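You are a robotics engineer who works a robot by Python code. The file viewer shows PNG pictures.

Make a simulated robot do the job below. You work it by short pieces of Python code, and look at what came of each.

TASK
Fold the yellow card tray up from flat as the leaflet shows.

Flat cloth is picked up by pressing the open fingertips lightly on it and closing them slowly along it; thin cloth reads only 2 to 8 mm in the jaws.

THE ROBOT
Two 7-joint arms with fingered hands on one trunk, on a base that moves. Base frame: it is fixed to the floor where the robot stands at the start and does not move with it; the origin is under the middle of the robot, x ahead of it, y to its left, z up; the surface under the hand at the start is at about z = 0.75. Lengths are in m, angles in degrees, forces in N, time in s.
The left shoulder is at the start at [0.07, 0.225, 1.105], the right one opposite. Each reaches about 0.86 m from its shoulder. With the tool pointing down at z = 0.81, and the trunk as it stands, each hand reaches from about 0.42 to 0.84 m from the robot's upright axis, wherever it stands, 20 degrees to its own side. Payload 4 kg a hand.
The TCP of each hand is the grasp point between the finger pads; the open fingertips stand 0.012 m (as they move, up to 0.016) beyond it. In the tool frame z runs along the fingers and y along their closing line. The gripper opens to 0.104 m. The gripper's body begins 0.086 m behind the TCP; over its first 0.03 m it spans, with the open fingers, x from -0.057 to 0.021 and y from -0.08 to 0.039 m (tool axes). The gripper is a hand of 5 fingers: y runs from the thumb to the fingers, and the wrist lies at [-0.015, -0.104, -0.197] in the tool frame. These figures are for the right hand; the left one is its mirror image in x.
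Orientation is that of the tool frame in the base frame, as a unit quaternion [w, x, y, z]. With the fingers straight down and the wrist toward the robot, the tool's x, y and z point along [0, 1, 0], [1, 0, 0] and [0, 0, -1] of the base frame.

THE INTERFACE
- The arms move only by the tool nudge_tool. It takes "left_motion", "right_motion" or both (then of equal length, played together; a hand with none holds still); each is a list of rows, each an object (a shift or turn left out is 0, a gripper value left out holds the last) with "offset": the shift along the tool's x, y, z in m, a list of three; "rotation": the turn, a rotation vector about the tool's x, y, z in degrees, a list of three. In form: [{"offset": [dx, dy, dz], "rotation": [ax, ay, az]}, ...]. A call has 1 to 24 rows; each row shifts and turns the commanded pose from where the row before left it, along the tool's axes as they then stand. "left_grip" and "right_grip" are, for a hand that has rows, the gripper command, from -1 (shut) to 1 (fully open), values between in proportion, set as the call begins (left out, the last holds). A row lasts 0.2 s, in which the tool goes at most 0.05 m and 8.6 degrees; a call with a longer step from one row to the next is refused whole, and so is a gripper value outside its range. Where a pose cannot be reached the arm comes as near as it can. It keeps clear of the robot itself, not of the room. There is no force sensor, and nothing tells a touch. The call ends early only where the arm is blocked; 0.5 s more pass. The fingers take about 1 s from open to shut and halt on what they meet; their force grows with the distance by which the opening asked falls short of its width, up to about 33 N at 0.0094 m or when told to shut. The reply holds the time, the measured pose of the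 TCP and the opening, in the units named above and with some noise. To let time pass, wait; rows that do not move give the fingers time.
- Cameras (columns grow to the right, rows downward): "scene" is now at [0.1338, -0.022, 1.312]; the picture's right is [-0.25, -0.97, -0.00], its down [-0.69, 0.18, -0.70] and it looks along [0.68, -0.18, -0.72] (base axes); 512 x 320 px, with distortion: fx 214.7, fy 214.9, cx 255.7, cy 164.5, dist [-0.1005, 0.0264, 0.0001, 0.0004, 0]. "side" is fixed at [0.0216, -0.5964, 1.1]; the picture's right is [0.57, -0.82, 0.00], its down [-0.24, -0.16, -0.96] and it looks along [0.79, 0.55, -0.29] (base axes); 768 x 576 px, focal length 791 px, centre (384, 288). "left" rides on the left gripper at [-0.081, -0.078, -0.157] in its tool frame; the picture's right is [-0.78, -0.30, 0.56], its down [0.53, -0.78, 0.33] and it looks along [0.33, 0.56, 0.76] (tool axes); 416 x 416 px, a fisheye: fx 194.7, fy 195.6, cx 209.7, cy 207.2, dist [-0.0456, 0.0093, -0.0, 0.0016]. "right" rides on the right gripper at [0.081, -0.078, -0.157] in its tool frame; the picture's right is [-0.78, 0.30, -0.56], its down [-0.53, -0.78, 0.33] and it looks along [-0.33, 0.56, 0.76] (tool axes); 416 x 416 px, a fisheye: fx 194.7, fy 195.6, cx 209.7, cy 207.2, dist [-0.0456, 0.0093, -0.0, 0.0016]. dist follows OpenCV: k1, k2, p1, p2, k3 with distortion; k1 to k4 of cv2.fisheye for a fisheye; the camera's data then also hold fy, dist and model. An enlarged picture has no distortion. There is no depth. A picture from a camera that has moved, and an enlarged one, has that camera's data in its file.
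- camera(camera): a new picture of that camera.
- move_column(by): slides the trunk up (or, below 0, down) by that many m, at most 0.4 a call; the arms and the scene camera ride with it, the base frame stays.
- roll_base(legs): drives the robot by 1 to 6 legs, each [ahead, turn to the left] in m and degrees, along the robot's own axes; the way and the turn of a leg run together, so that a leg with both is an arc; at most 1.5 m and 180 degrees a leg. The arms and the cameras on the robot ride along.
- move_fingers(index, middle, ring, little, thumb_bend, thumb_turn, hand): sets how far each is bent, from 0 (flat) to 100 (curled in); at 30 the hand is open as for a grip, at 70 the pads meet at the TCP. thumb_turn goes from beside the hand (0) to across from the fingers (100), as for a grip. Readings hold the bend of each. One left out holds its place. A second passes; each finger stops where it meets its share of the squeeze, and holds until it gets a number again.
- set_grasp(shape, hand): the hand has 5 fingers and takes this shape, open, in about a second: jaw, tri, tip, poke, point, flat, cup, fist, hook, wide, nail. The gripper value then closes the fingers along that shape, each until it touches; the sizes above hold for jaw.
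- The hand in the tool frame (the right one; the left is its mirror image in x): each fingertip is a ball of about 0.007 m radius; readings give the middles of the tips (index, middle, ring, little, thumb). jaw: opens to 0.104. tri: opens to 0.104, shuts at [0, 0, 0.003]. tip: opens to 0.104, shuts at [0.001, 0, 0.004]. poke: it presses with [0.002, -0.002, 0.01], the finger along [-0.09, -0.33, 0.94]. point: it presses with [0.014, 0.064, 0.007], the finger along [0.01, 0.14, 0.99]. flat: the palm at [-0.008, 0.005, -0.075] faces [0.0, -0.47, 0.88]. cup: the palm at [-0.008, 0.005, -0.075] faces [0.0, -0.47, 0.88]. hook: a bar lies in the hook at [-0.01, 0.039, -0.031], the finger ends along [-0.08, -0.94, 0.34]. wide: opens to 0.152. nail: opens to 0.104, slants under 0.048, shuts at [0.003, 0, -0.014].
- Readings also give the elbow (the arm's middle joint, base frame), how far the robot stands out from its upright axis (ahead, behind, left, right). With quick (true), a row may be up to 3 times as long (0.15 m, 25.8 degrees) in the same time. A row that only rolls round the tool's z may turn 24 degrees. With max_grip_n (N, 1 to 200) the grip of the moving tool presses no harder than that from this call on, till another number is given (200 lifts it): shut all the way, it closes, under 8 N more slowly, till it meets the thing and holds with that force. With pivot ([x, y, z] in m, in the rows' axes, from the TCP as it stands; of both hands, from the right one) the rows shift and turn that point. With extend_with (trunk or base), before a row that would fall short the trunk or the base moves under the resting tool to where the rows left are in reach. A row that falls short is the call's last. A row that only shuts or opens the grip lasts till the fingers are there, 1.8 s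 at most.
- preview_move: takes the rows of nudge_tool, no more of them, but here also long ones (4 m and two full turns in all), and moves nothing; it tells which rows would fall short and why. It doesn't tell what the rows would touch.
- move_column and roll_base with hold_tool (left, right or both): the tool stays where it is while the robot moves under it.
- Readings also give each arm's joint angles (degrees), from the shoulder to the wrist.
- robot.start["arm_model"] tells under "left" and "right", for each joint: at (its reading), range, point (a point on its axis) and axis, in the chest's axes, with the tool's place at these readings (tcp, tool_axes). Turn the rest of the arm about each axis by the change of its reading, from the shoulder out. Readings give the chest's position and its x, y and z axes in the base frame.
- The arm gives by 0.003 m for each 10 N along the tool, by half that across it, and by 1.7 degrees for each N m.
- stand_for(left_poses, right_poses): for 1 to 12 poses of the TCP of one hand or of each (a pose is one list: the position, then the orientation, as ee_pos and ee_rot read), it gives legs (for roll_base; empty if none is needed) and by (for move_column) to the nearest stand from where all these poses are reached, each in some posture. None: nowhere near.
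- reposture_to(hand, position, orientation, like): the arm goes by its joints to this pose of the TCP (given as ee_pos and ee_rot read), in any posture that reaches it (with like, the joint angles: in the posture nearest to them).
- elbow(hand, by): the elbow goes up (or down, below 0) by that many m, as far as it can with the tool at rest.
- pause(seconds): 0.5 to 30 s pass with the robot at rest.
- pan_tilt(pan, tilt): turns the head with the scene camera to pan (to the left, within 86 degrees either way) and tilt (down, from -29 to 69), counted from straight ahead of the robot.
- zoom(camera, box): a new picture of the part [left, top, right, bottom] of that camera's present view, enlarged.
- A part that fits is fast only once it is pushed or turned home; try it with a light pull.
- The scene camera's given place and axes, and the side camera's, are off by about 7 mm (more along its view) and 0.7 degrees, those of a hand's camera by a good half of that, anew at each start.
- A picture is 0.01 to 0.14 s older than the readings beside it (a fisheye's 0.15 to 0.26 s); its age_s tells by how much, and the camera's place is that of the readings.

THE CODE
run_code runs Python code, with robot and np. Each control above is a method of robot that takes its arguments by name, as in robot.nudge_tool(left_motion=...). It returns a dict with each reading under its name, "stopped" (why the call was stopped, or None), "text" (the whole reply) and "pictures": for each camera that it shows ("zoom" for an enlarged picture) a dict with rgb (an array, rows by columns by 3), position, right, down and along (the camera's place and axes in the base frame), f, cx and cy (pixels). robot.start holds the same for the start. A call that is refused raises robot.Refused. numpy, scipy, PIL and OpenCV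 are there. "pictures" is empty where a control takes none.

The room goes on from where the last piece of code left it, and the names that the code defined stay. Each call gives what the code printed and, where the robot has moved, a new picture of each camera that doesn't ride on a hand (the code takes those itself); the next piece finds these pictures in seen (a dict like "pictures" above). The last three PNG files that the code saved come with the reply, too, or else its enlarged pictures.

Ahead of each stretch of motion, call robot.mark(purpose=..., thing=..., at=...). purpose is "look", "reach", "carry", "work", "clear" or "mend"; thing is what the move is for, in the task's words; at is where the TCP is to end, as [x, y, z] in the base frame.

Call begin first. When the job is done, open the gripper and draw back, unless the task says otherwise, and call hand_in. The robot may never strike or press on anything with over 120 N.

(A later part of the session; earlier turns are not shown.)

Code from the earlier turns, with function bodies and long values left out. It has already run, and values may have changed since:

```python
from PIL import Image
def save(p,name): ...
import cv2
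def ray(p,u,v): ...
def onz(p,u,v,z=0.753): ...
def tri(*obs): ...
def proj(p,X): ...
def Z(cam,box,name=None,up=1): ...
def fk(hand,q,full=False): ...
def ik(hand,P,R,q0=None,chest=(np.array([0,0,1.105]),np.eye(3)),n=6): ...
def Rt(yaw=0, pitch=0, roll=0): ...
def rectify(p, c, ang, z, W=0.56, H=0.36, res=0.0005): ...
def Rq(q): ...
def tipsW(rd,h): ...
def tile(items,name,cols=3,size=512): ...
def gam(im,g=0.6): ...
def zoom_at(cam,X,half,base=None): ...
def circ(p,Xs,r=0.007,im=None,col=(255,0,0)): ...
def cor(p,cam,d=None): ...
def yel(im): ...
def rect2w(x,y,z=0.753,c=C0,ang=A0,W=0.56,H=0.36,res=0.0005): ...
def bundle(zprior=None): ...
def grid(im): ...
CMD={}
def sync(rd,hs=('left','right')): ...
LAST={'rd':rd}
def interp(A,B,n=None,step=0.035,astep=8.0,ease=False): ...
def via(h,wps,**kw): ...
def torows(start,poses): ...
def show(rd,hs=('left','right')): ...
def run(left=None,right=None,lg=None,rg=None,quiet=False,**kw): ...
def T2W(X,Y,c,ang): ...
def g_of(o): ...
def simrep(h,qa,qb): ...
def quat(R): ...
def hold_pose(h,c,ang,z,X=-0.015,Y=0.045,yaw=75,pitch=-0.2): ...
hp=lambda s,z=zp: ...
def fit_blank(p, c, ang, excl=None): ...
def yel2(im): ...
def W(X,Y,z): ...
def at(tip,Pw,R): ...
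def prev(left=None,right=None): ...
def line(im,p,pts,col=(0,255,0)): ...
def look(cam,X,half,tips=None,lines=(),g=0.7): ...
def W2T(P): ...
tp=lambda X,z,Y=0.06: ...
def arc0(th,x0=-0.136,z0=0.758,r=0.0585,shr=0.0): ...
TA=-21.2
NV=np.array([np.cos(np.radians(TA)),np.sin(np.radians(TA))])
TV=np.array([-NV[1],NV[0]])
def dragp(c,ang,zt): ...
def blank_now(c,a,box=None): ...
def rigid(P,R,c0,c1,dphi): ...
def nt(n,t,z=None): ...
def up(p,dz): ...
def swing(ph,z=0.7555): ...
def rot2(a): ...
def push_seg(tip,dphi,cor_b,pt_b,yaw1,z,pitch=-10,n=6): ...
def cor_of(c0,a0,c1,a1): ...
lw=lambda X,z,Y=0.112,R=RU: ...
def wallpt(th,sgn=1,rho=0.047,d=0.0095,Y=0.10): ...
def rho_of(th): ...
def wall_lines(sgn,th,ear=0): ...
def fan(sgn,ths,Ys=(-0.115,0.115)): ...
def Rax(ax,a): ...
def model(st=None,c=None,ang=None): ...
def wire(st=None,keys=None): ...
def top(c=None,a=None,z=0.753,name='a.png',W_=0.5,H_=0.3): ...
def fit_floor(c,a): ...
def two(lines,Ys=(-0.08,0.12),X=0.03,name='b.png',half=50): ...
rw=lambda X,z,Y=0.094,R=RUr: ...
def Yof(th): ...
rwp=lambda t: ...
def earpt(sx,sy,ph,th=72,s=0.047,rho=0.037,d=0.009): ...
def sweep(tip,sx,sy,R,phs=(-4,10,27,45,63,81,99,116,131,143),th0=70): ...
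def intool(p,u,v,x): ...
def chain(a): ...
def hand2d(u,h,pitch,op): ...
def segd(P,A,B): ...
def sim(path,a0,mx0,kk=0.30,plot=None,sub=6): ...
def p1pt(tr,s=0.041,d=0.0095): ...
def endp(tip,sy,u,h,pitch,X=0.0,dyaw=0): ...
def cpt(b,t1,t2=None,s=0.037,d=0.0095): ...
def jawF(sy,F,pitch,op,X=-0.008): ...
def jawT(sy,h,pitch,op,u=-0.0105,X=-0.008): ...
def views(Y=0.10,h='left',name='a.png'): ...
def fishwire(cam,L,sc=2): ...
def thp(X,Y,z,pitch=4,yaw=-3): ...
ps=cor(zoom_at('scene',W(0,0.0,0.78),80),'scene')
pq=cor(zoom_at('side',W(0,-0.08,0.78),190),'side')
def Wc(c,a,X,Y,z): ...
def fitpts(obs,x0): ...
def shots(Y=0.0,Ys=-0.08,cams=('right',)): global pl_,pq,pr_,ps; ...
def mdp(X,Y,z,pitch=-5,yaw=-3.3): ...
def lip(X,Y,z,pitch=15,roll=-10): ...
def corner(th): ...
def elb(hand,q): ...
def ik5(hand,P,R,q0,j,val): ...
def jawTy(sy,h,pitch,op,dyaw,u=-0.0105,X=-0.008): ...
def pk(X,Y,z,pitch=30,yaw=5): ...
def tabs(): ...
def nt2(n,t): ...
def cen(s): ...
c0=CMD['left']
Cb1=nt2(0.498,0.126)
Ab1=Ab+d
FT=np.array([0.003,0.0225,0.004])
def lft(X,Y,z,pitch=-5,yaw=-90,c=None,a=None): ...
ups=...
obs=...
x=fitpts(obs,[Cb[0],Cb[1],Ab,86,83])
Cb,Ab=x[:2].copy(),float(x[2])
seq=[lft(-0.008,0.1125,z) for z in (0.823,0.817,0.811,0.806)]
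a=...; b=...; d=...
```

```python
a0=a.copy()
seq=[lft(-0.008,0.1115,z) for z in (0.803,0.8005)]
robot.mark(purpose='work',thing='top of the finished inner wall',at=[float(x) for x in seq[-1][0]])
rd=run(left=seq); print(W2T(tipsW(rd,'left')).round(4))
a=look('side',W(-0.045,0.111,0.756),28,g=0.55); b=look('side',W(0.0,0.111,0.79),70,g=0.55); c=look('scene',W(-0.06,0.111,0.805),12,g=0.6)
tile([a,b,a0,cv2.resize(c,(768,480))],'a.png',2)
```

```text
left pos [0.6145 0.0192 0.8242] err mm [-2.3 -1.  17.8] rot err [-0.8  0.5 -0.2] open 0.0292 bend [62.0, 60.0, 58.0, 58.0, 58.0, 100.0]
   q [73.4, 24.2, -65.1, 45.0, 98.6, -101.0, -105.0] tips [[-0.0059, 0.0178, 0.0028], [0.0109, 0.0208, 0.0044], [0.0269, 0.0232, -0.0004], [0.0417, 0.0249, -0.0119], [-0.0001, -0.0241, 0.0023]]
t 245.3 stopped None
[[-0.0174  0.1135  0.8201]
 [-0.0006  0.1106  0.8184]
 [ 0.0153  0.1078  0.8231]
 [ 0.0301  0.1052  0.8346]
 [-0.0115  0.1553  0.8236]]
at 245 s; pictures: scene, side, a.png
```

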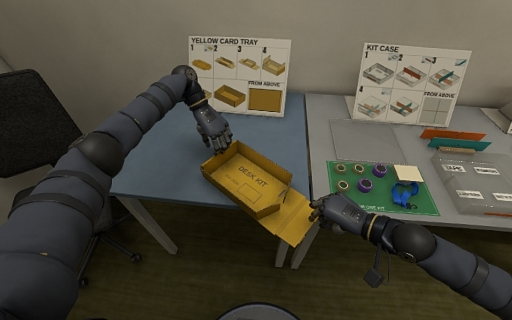

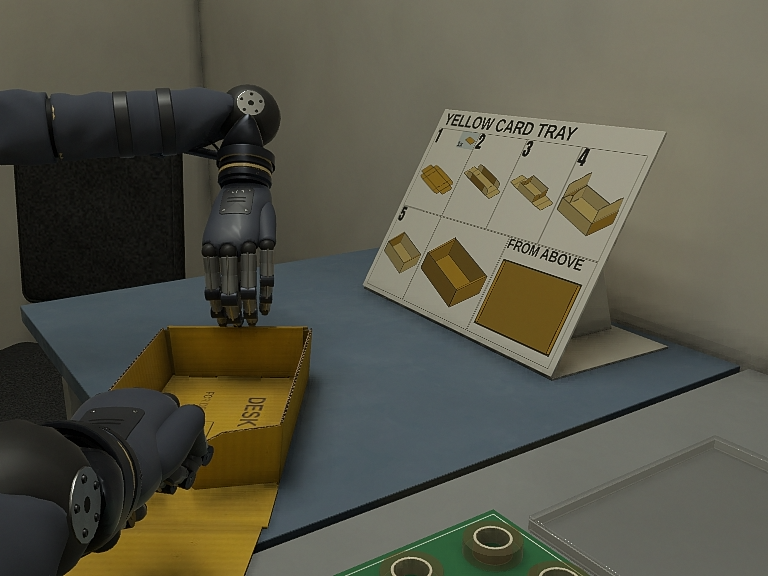

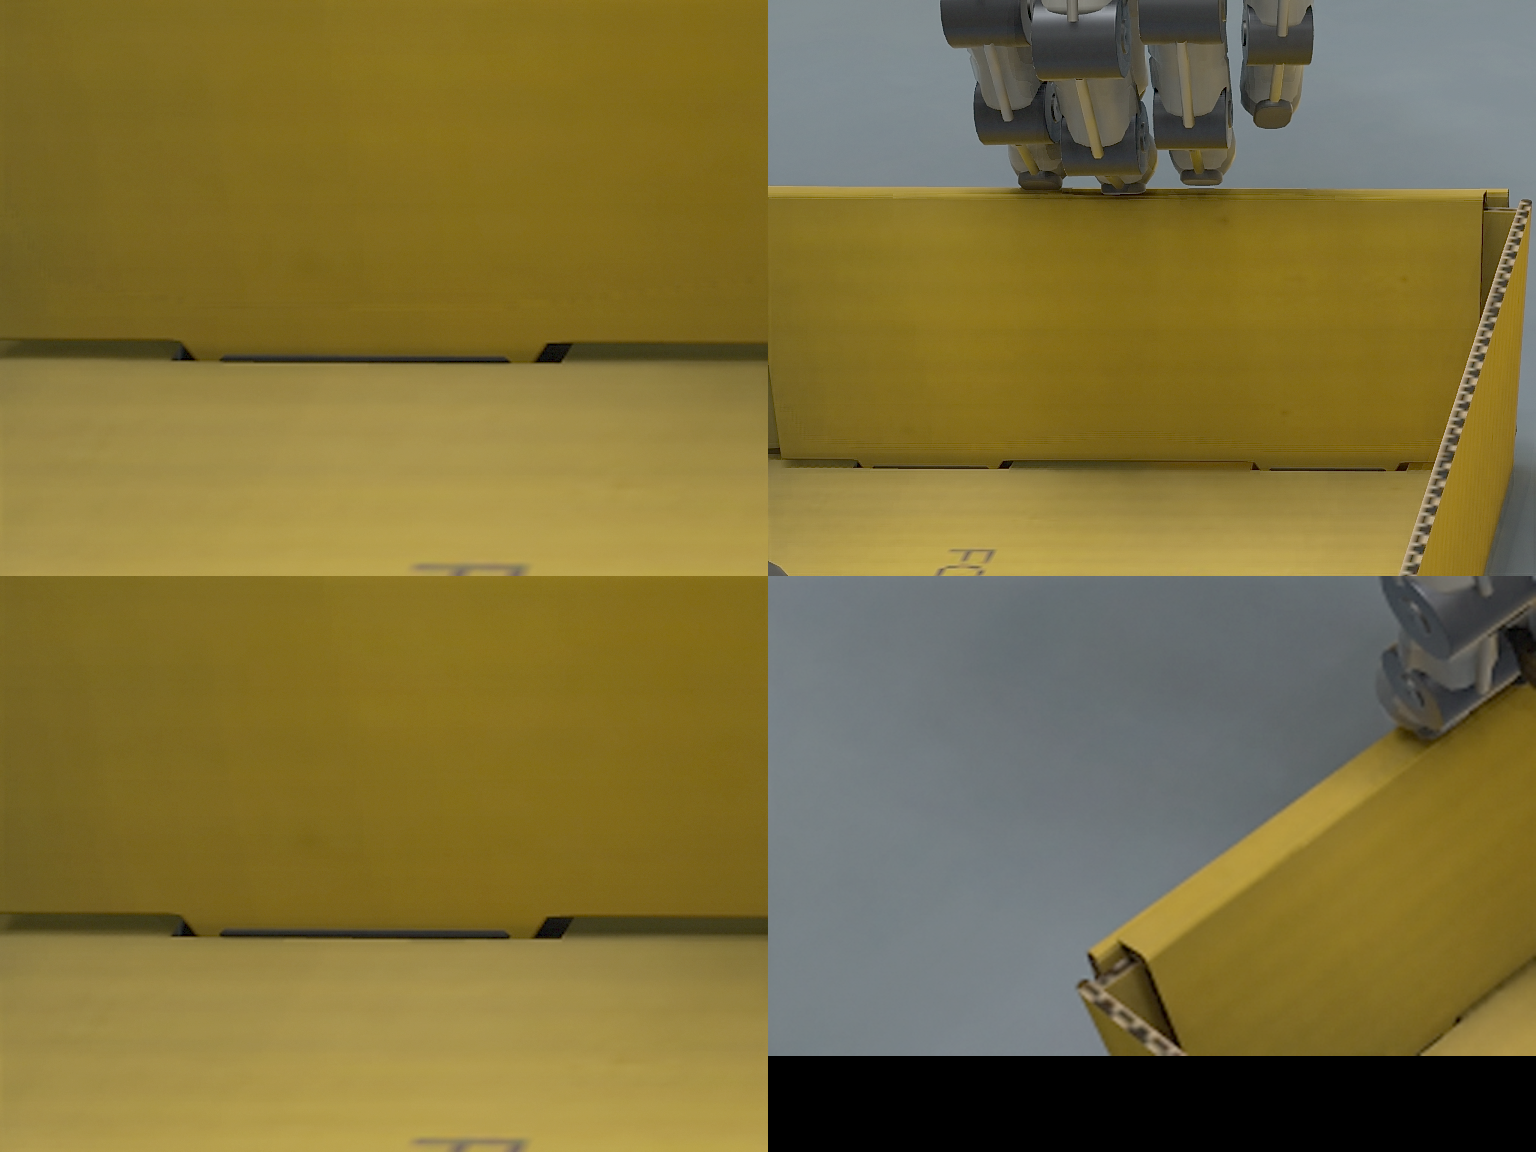

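```python
pt=cor(zoom_at('right',W(-0.04,-0.242,0.753),22),'right'); Image.fromarray(cv2.resize(gam(pt['rgb'],0.7),None,fx=2,fy=2,interpolation=cv2.INTER_CUBIC)).save('b.png')
RLH=Rt(TA-88,0); PLH=W(-0.005,0.035,0.7565)
path=via('left',[lft(-0.008,0.1115,0.828),(W(-0.006,0.085,0.842),Rt(Ab-90+12,-3)),(W(-0.005,0.045,0.812),Rt(TA-94,0)),(W(-0.005,0.035,0.775),RLH),(PLH,RLH)])
print(len(path))
if prev(left=path):
    robot.mark(purpose='reach',thing='floor of the yellow card tray',at=[float(x) for x in PLH])
    rd=run(left=path,lg=g_of(0.044)); print(W2T(tipsW(rd,'left')).round(4))
    a=look('side',W(-0.045,0.111,0.756),28,g=0.55); c=look('scene',W(0,0.0,0.78),70,g=0.7)
    tile([a,cv2.resize(c,(768,480))],'a.png',2)
```

```text
9
every row is in reach
STOPPED stopped in row 9 (left hand): the arm was blocked; the commanded pose is now the measured one time_s: 247.6
left_ee_pos: [0.5466, -0.0429, 0.8103]
left_ee_rot: [-0.014, 0.986, -0.166, 0.025]
left_opening: 0.0494
left_shape: jaw
left_bend: [50.0, 49.0, 50.0, 49.0, 52.0, 99.0]
left_fingertips: [[-0.0055, 0.0334, 0.004], [0.0104, 0.0334, 0.0037], [0.0272, 0.0338, -0.0001], [0.0423, 0.0354, -0.0123], [-0.0032, -0.0315, 0.0035]]
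left_joint angles: [62.2, 36.3, -62.9, 83.3, 91.9, -71.8, -51.4]
left_elbow: [0.4246, 0.3077, 0.9847]
right_ee_pos: [0.3142, -0.1949, 0.8036]
right_ee_rot: [0.123, 0.456, 0.852, 0.227]
right_opening: 0.0
right_shape: poke
right_bend: [72.0, 93.0, 95.0, 96.0, 100.0, 
left pos [ 0.5466 -0.0429  0.8103] err mm [ 8.4 -3.4 53.8] rot err [ 1.1 -3.1  0.1] open 0.0494 bend [50.0, 49.0, 50.0, 49.0, 52.0, 99.0]
   q [62.2, 36.3, -62.9, 83.3, 91.9, -71.8, -51.4] tips [[-0.0055, 0.0334, 0.004], [0.0104, 0.0334, 0.0037], [0.0272, 0.0338, -0.0001], [0.0423, 0.0354, -0.0123], [-0.0032, -0.0315, 0.0035]]
t 247.6 stopped stopped in row 9 (left hand): the arm was blocked; the commanded pose is now the measured one
[[ 0.0184  0.0105  0.8049]
 [ 0.0311  0.02    0.8059]
 [ 0.0446  0.0296  0.8104]
 [ 0.0575  0.0368  0.8232]
 [-0.019   0.0635  0.8078]]
at 248 s; pictures: scene, side, b.png, a.png
```

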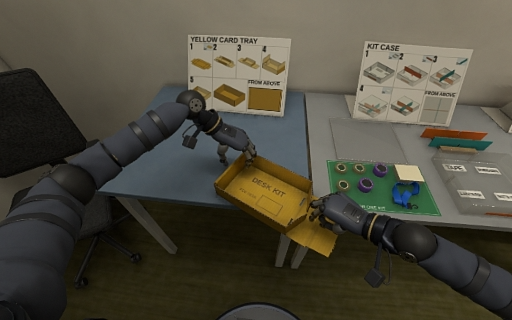

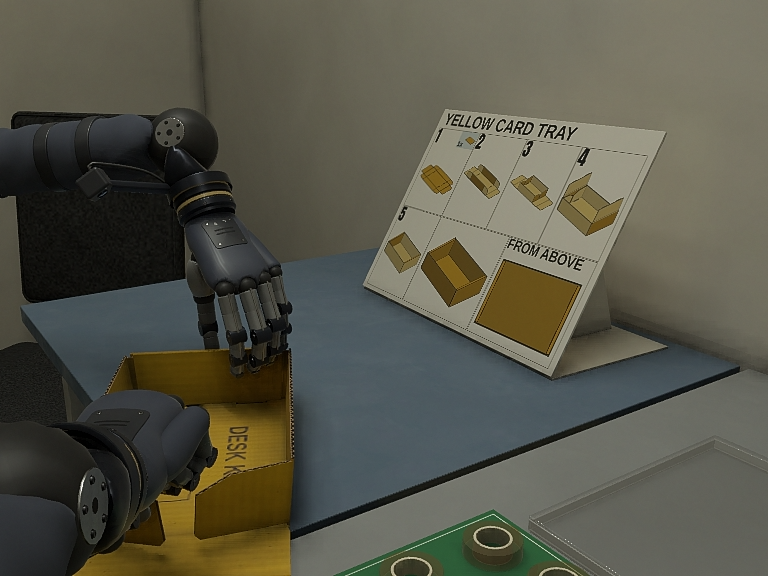

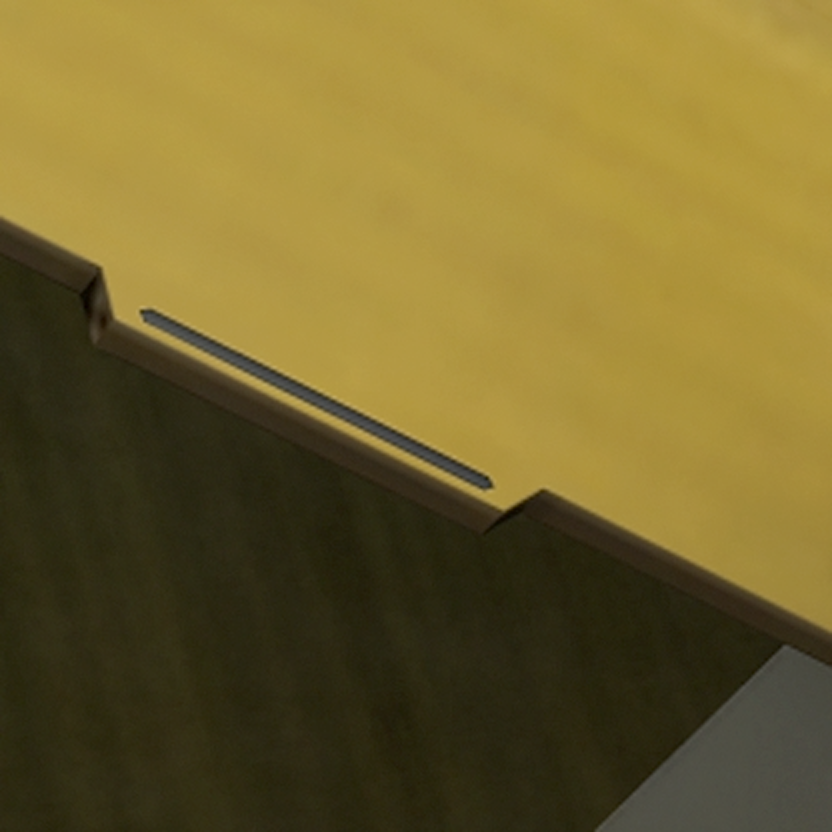

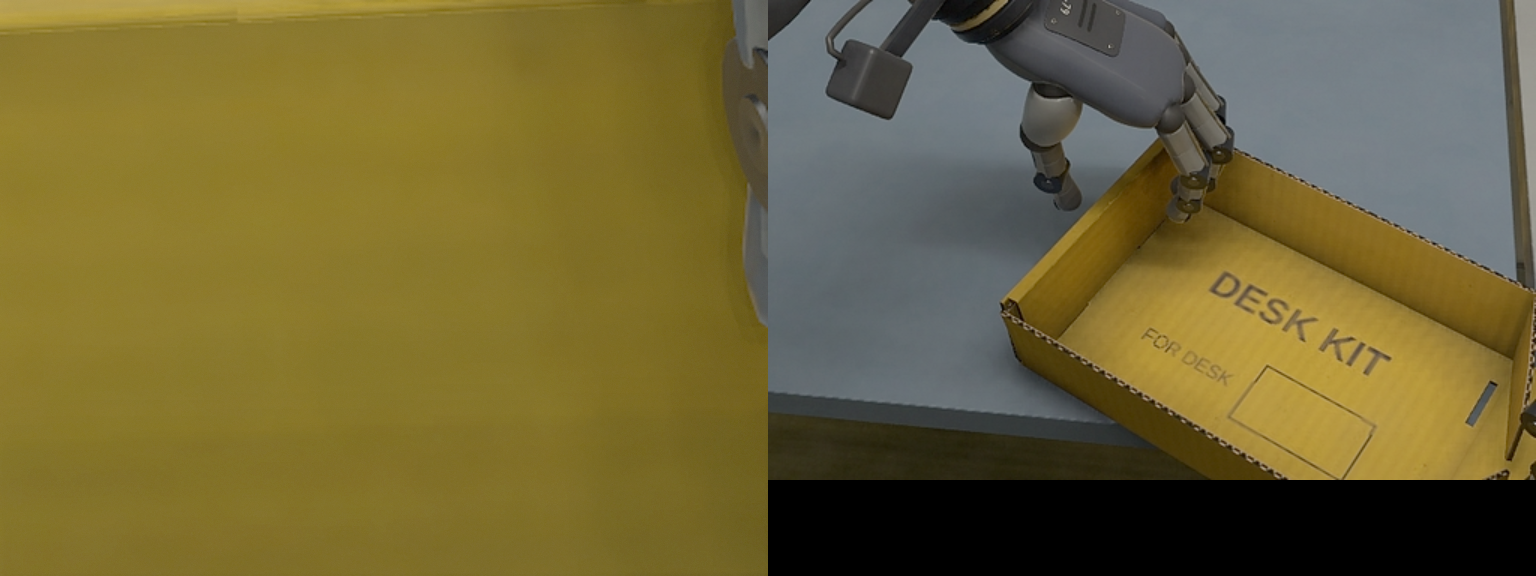

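```python
print(rd['text'])
Cb=W(0,-0.085,0)[:2]; Ab=Ab+6
shots(-0.02,-0.02)
```

```text
time_s: 247.6
left_ee_pos: [0.5466, -0.0429, 0.8103]
left_ee_rot: [-0.014, 0.986, -0.166, 0.025]
left_opening: 0.0494
left_shape: jaw
left_bend: [50.0, 49.0, 50.0, 49.0, 52.0, 99.0]
left_fingertips: [[-0.0055, 0.0334, 0.004], [0.0104, 0.0334, 0.0037], [0.0272, 0.0338, -0.0001], [0.0423, 0.0354, -0.0123], [-0.0032, -0.0315, 0.0035]]
left_joint angles: [62.2, 36.3, -62.9, 83.3, 91.9, -71.8, -51.4]
left_elbow: [0.4246, 0.3077, 0.9847]
right_ee_pos: [0.3142, -0.1949, 0.8036]
right_ee_rot: [0.123, 0.456, 0.852, 0.227]
right_opening: 0.0
right_shape: poke
right_bend: [72.0, 93.0, 95.0, 96.0, 100.0, 100.0]
right_fingertips: [[0.0035, -0.0017, 0.0019], [-0.0085, -0.0042, -0.0469], [-0.0247, -0.0073, -0.0567], [-0.037, -0.0088, -0.0625], [0.0062, -0.0041, -0.0409]]
right_joint angles: [11.1, 62.5, -43.1, 132.0, 46.3, -21.2, 4.0]
right_elbow: [-0.0948, -0.4765, 0.9439]
left joints allow a turn about the tool's z of: [130.0, -200.0]
trunk travel left (down, up): [-0.601, 0.339]
robot x, y, heading: [-0.0219, 0.0391, -20.9]
stands out: [0.62, 0.27, 0.485, 0.588]
chest position: [-0.0236, 0.0434, 1.1031]
chest axes: [[0.9341, -0.3569, 0.0024], [0.3569, 0.9341, 0.0008], [-0.0025, 0.0001, 1.0]]
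head pan, tilt: [6.0, 50.0]
stopped in row 9 (left hand): the arm was blocked; the commanded pose is now the measured one
at 248 s; pictures: a.png, b.png, c.png
```

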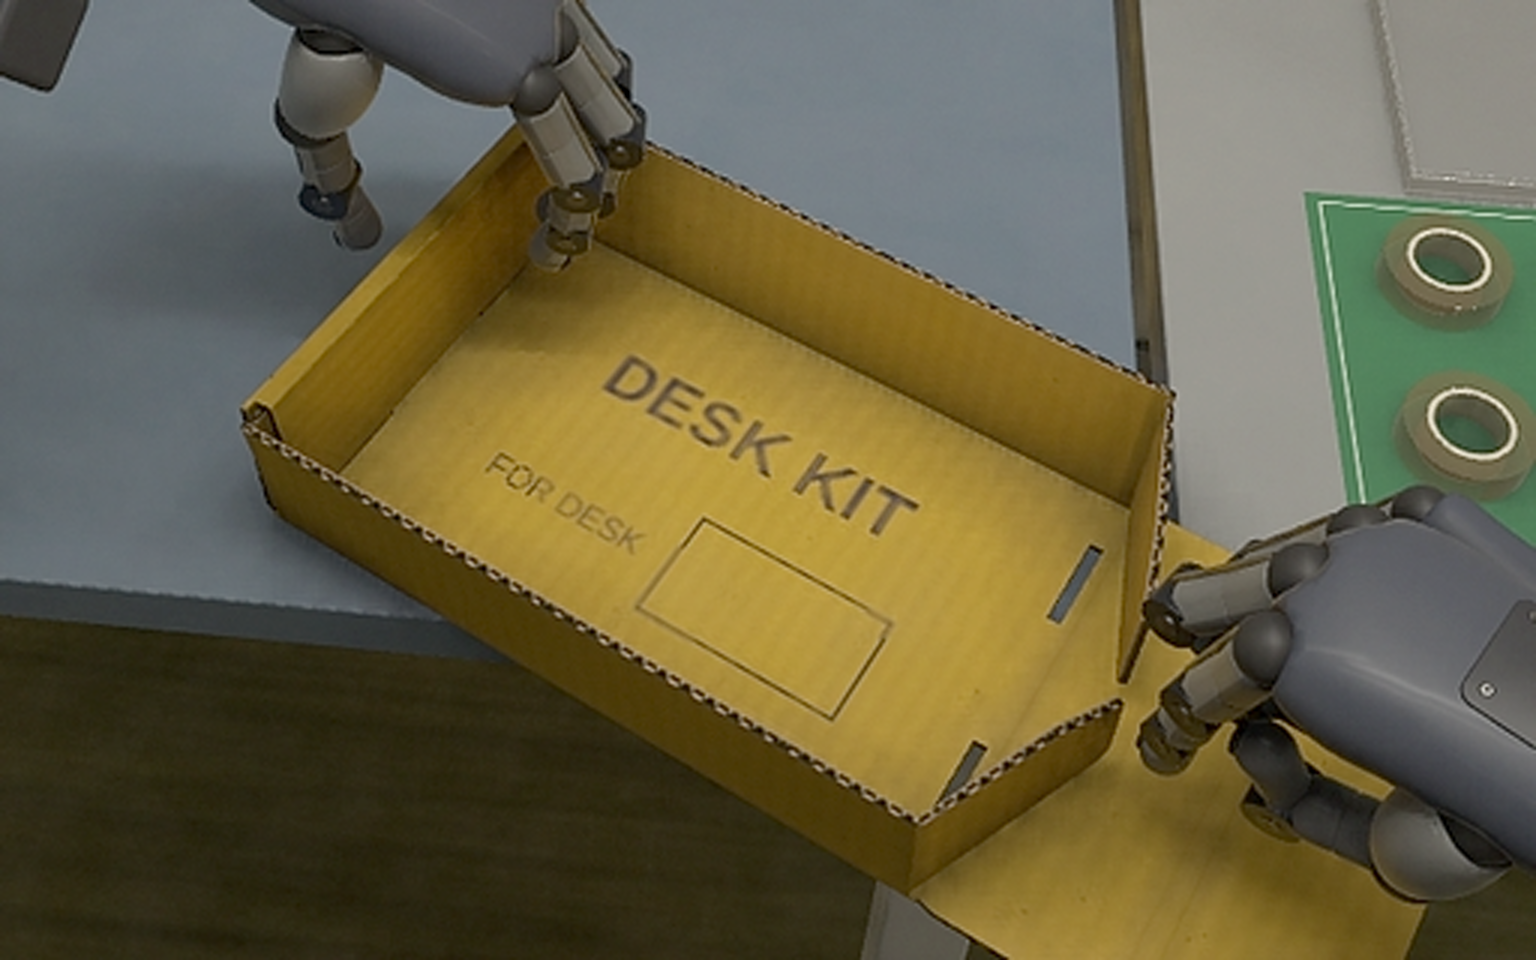

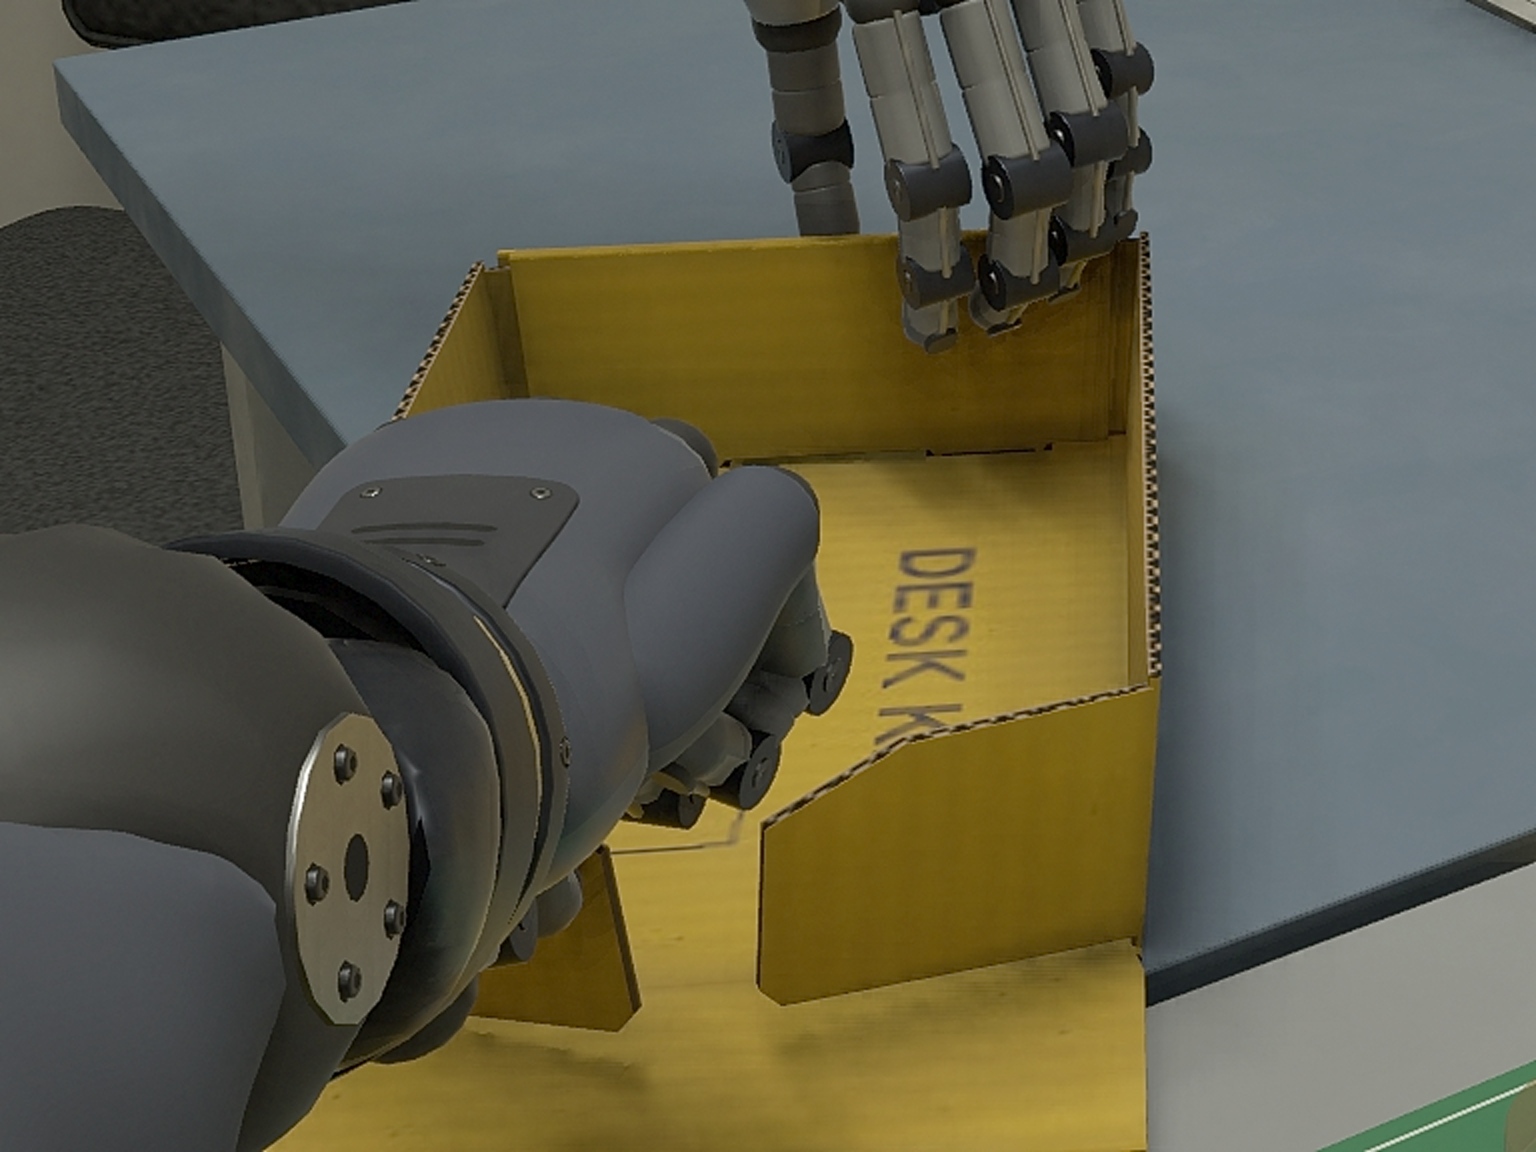

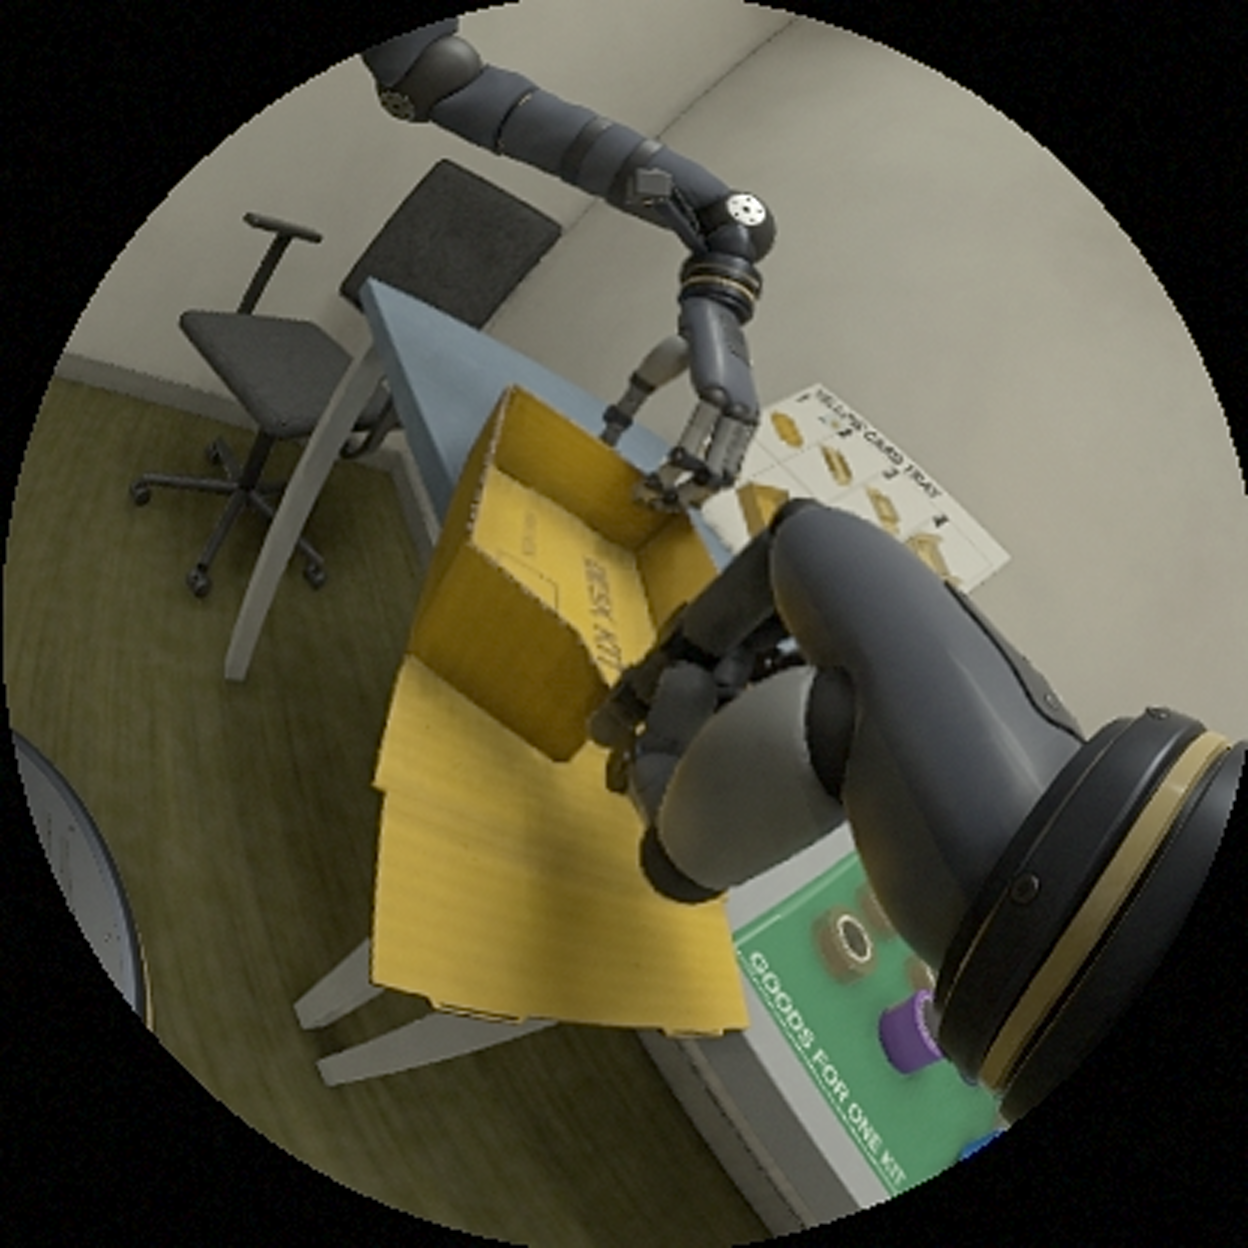

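```python
sync(rd,('left',))
obs=[(ps,3,(1170,392),('w',1,-1)),(ps,3,(918,822),('w',-1,-1)),(ps,3,(245,427),('w',-1,1)),(ps,3,(910,893),('p',-.078,-.116,.750)),
     (ps,3,(1096,548),('p',.056,-.112,.753)),(ps,3,(1054,620),('p',.025,-.112,.753)),(ps,3,(979,744),('p',-.025,-.112,.753)),
     (pq,2,(1155,678),('w',1,-1)),(pq,2,(1143,234),('w',1,1)),(pq,2,(479,264),('w',-1,1)),(pq,2,(1051,451),('p',.056,.110,.753)),(pq,2,(1143,955),('p',.078,-.117,.751))]
x=fitpts(obs,[Cb[0],Cb[1],Ab,86,83])
Cb,Ab=x[:2].copy(),float(x[2]); print(Cb@NV,Cb@TV,Ab-TA)
print(W2T(tipsW(LAST['rd'],'left')).round(4)); print(W2T(tipsW(LAST['rd'],'right')).round(4))
# tab length on the flat flap
pts=np.array([onz(pt,u/2,v/2,0.753) for u,v in ((101,266),(114,319),(502,514),(545,489),(146,315),(488,484))])
d=pts[3]-pts[0]; d/=np.linalg.norm(d); nrm=np.array([-d[1],d[0],0]); print('root length',np.linalg.norm(pts[3]-pts[0]).round(4),'out',((pts-pts[0])@nrm).round(4))
```

```text
[  0.4526  -0.1038 -48.4131  85.0894  83.7118] res mm [ 0.6  0.2 -0.8 -0.8  0.1 -0.1 -0.8  1.5  0.5 -0.1  0.3 -0.3  0.7 -0.4
 -0.1 -1.1 -0.  -0.1 -0.5 -0.5 -0.2  0.1  0.5  0. ]
0.45946251745628114 0.06688462807471733 -27.21305596033802
[[ 0.0285  0.0792  0.8049]
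 [ 0.0424  0.0869  0.8059]
 [ 0.0571  0.0946  0.8104]
 [ 0.0708  0.0999  0.8232]
 [-0.0013  0.1368  0.8078]]
[[-0.0272 -0.164   0.8011]
 [-0.0191 -0.1919  0.8422]
 [-0.0041 -0.2016  0.8492]
 [ 0.0075 -0.2075  0.8535]
 [-0.0332 -0.1868  0.837 ]]
root length 0.0305 out [ 0.     -0.0031 -0.0033  0.     -0.0018 -0.0017]
at 248 s; pictures: none, as the robot has not moved
```

```python
c0=CMD['left']
G0=at(np.zeros(3),W(-0.012,0.1150,0.780),Rt(Ab-94,-5))
g=via('left',[up(c0,0.022),at(np.zeros(3),W(-0.010,0.1150,0.829),Rt(Ab-92,-4)),G0])
Cb1=nt2(0.500,0.126); d=-13.5
back=[rigid(G0[0],G0[1],Cb,Cb+(Cb1-Cb)*s,d*s) for s in (0.1,0.3,0.55,0.8,0.95,1.0)]
print(len(g))
if prev(left=g+back):
    robot.mark(purpose='mend',thing='yellow card tray',at=[float(x) for x in G0[0]])
    rd=run(left=g,lg=g_of(0.044)); print(W2T(tipsW(rd,'left')).round(4))
    if not rd['stopped']:
        rd=run(left=[G0],lg=-1,max_grip_n=14); print(W2T(tipsW(rd,'left')).round(4))
        robot.mark(purpose='mend',thing='yellow card tray',at=[float(x) for x in back[-1][0]])
        rd=run(left=back)
        Cb,Ab=Cb1.copy(),Ab+d+5
        shots(-0.03,-0.02)
```

```text
7
every row is in reach
left pos [ 0.5334 -0.0198  0.7795] err mm [ 2.8 -1.3 -0.5] rot err [-0.4  0.2 -0. ] open 0.043 bend [53.0, 53.0, 53.0, 53.0, 53.0, 100.0]
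   q [63.5, 30.3, -65.6, 71.8, 97.6, -89.2, -85.1] tips [[-0.0065, 0.029, 0.004], [0.0114, 0.0287, 0.0045], [0.0271, 0.0293, 0.0005], [0.0418, 0.0308, -0.0118], [0.0001, -0.0302, 0.0029]]
t 249.6 stopped None
[[-0.0176  0.0882  0.7732]
 [ 0.0003  0.0872  0.7728]
 [ 0.0158  0.0852  0.7768]
 [ 0.0303  0.0817  0.7889]
 [-0.0069  0.1465  0.779 ]]
left pos [ 0.5336 -0.0196  0.7796] err mm [ 3.  -1.1 -0.4] rot err [-0.4  0.2 -0. ] open 0.0034 bend [69.0, 70.0, 71.0, 71.0, 67.0, 100.0]
   q [63.5, 30.3, -65.6, 71.8, 97.6, -89.2, -85.1] tips [[-0.006, 0.0085, 0.0036], [0.012, 0.0057, 0.0042], [0.0277, 0.0047, 0.0011], [0.0416, 0.0029, -0.0119], [0.0, -0.013, 0.0028]]
t 251.5 stopped None
[[-0.0157  0.1088  0.7753]
 [ 0.0024  0.1103  0.775 ]
 [ 0.0181  0.11    0.7782]
 [ 0.032   0.1098  0.7914]
 [-0.0083  0.1297  0.7778]]
left pos [0.6075 0.0013 0.7794] err mm [-0.  -0.1 -0.6] rot err [-0.5  0.4  0.3] open 0.0025 bend [69.0, 70.0, 71.0, 72.0, 67.0, 100.0]
   q [71.5, 18.6, -67.4, 38.6, 95.7, -101.0, -115.5] tips [[-0.007, 0.007, 0.0043], [0.011, 0.0049, 0.0044], [0.027, 0.0037, 0.0], [0.0426, 0.0026, -0.0116], [-0.0011, -0.0129, 0.0031]]
t 253.0 stopped None
at 253 s; pictures: scene, side, a.png, b.png, c.png
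```

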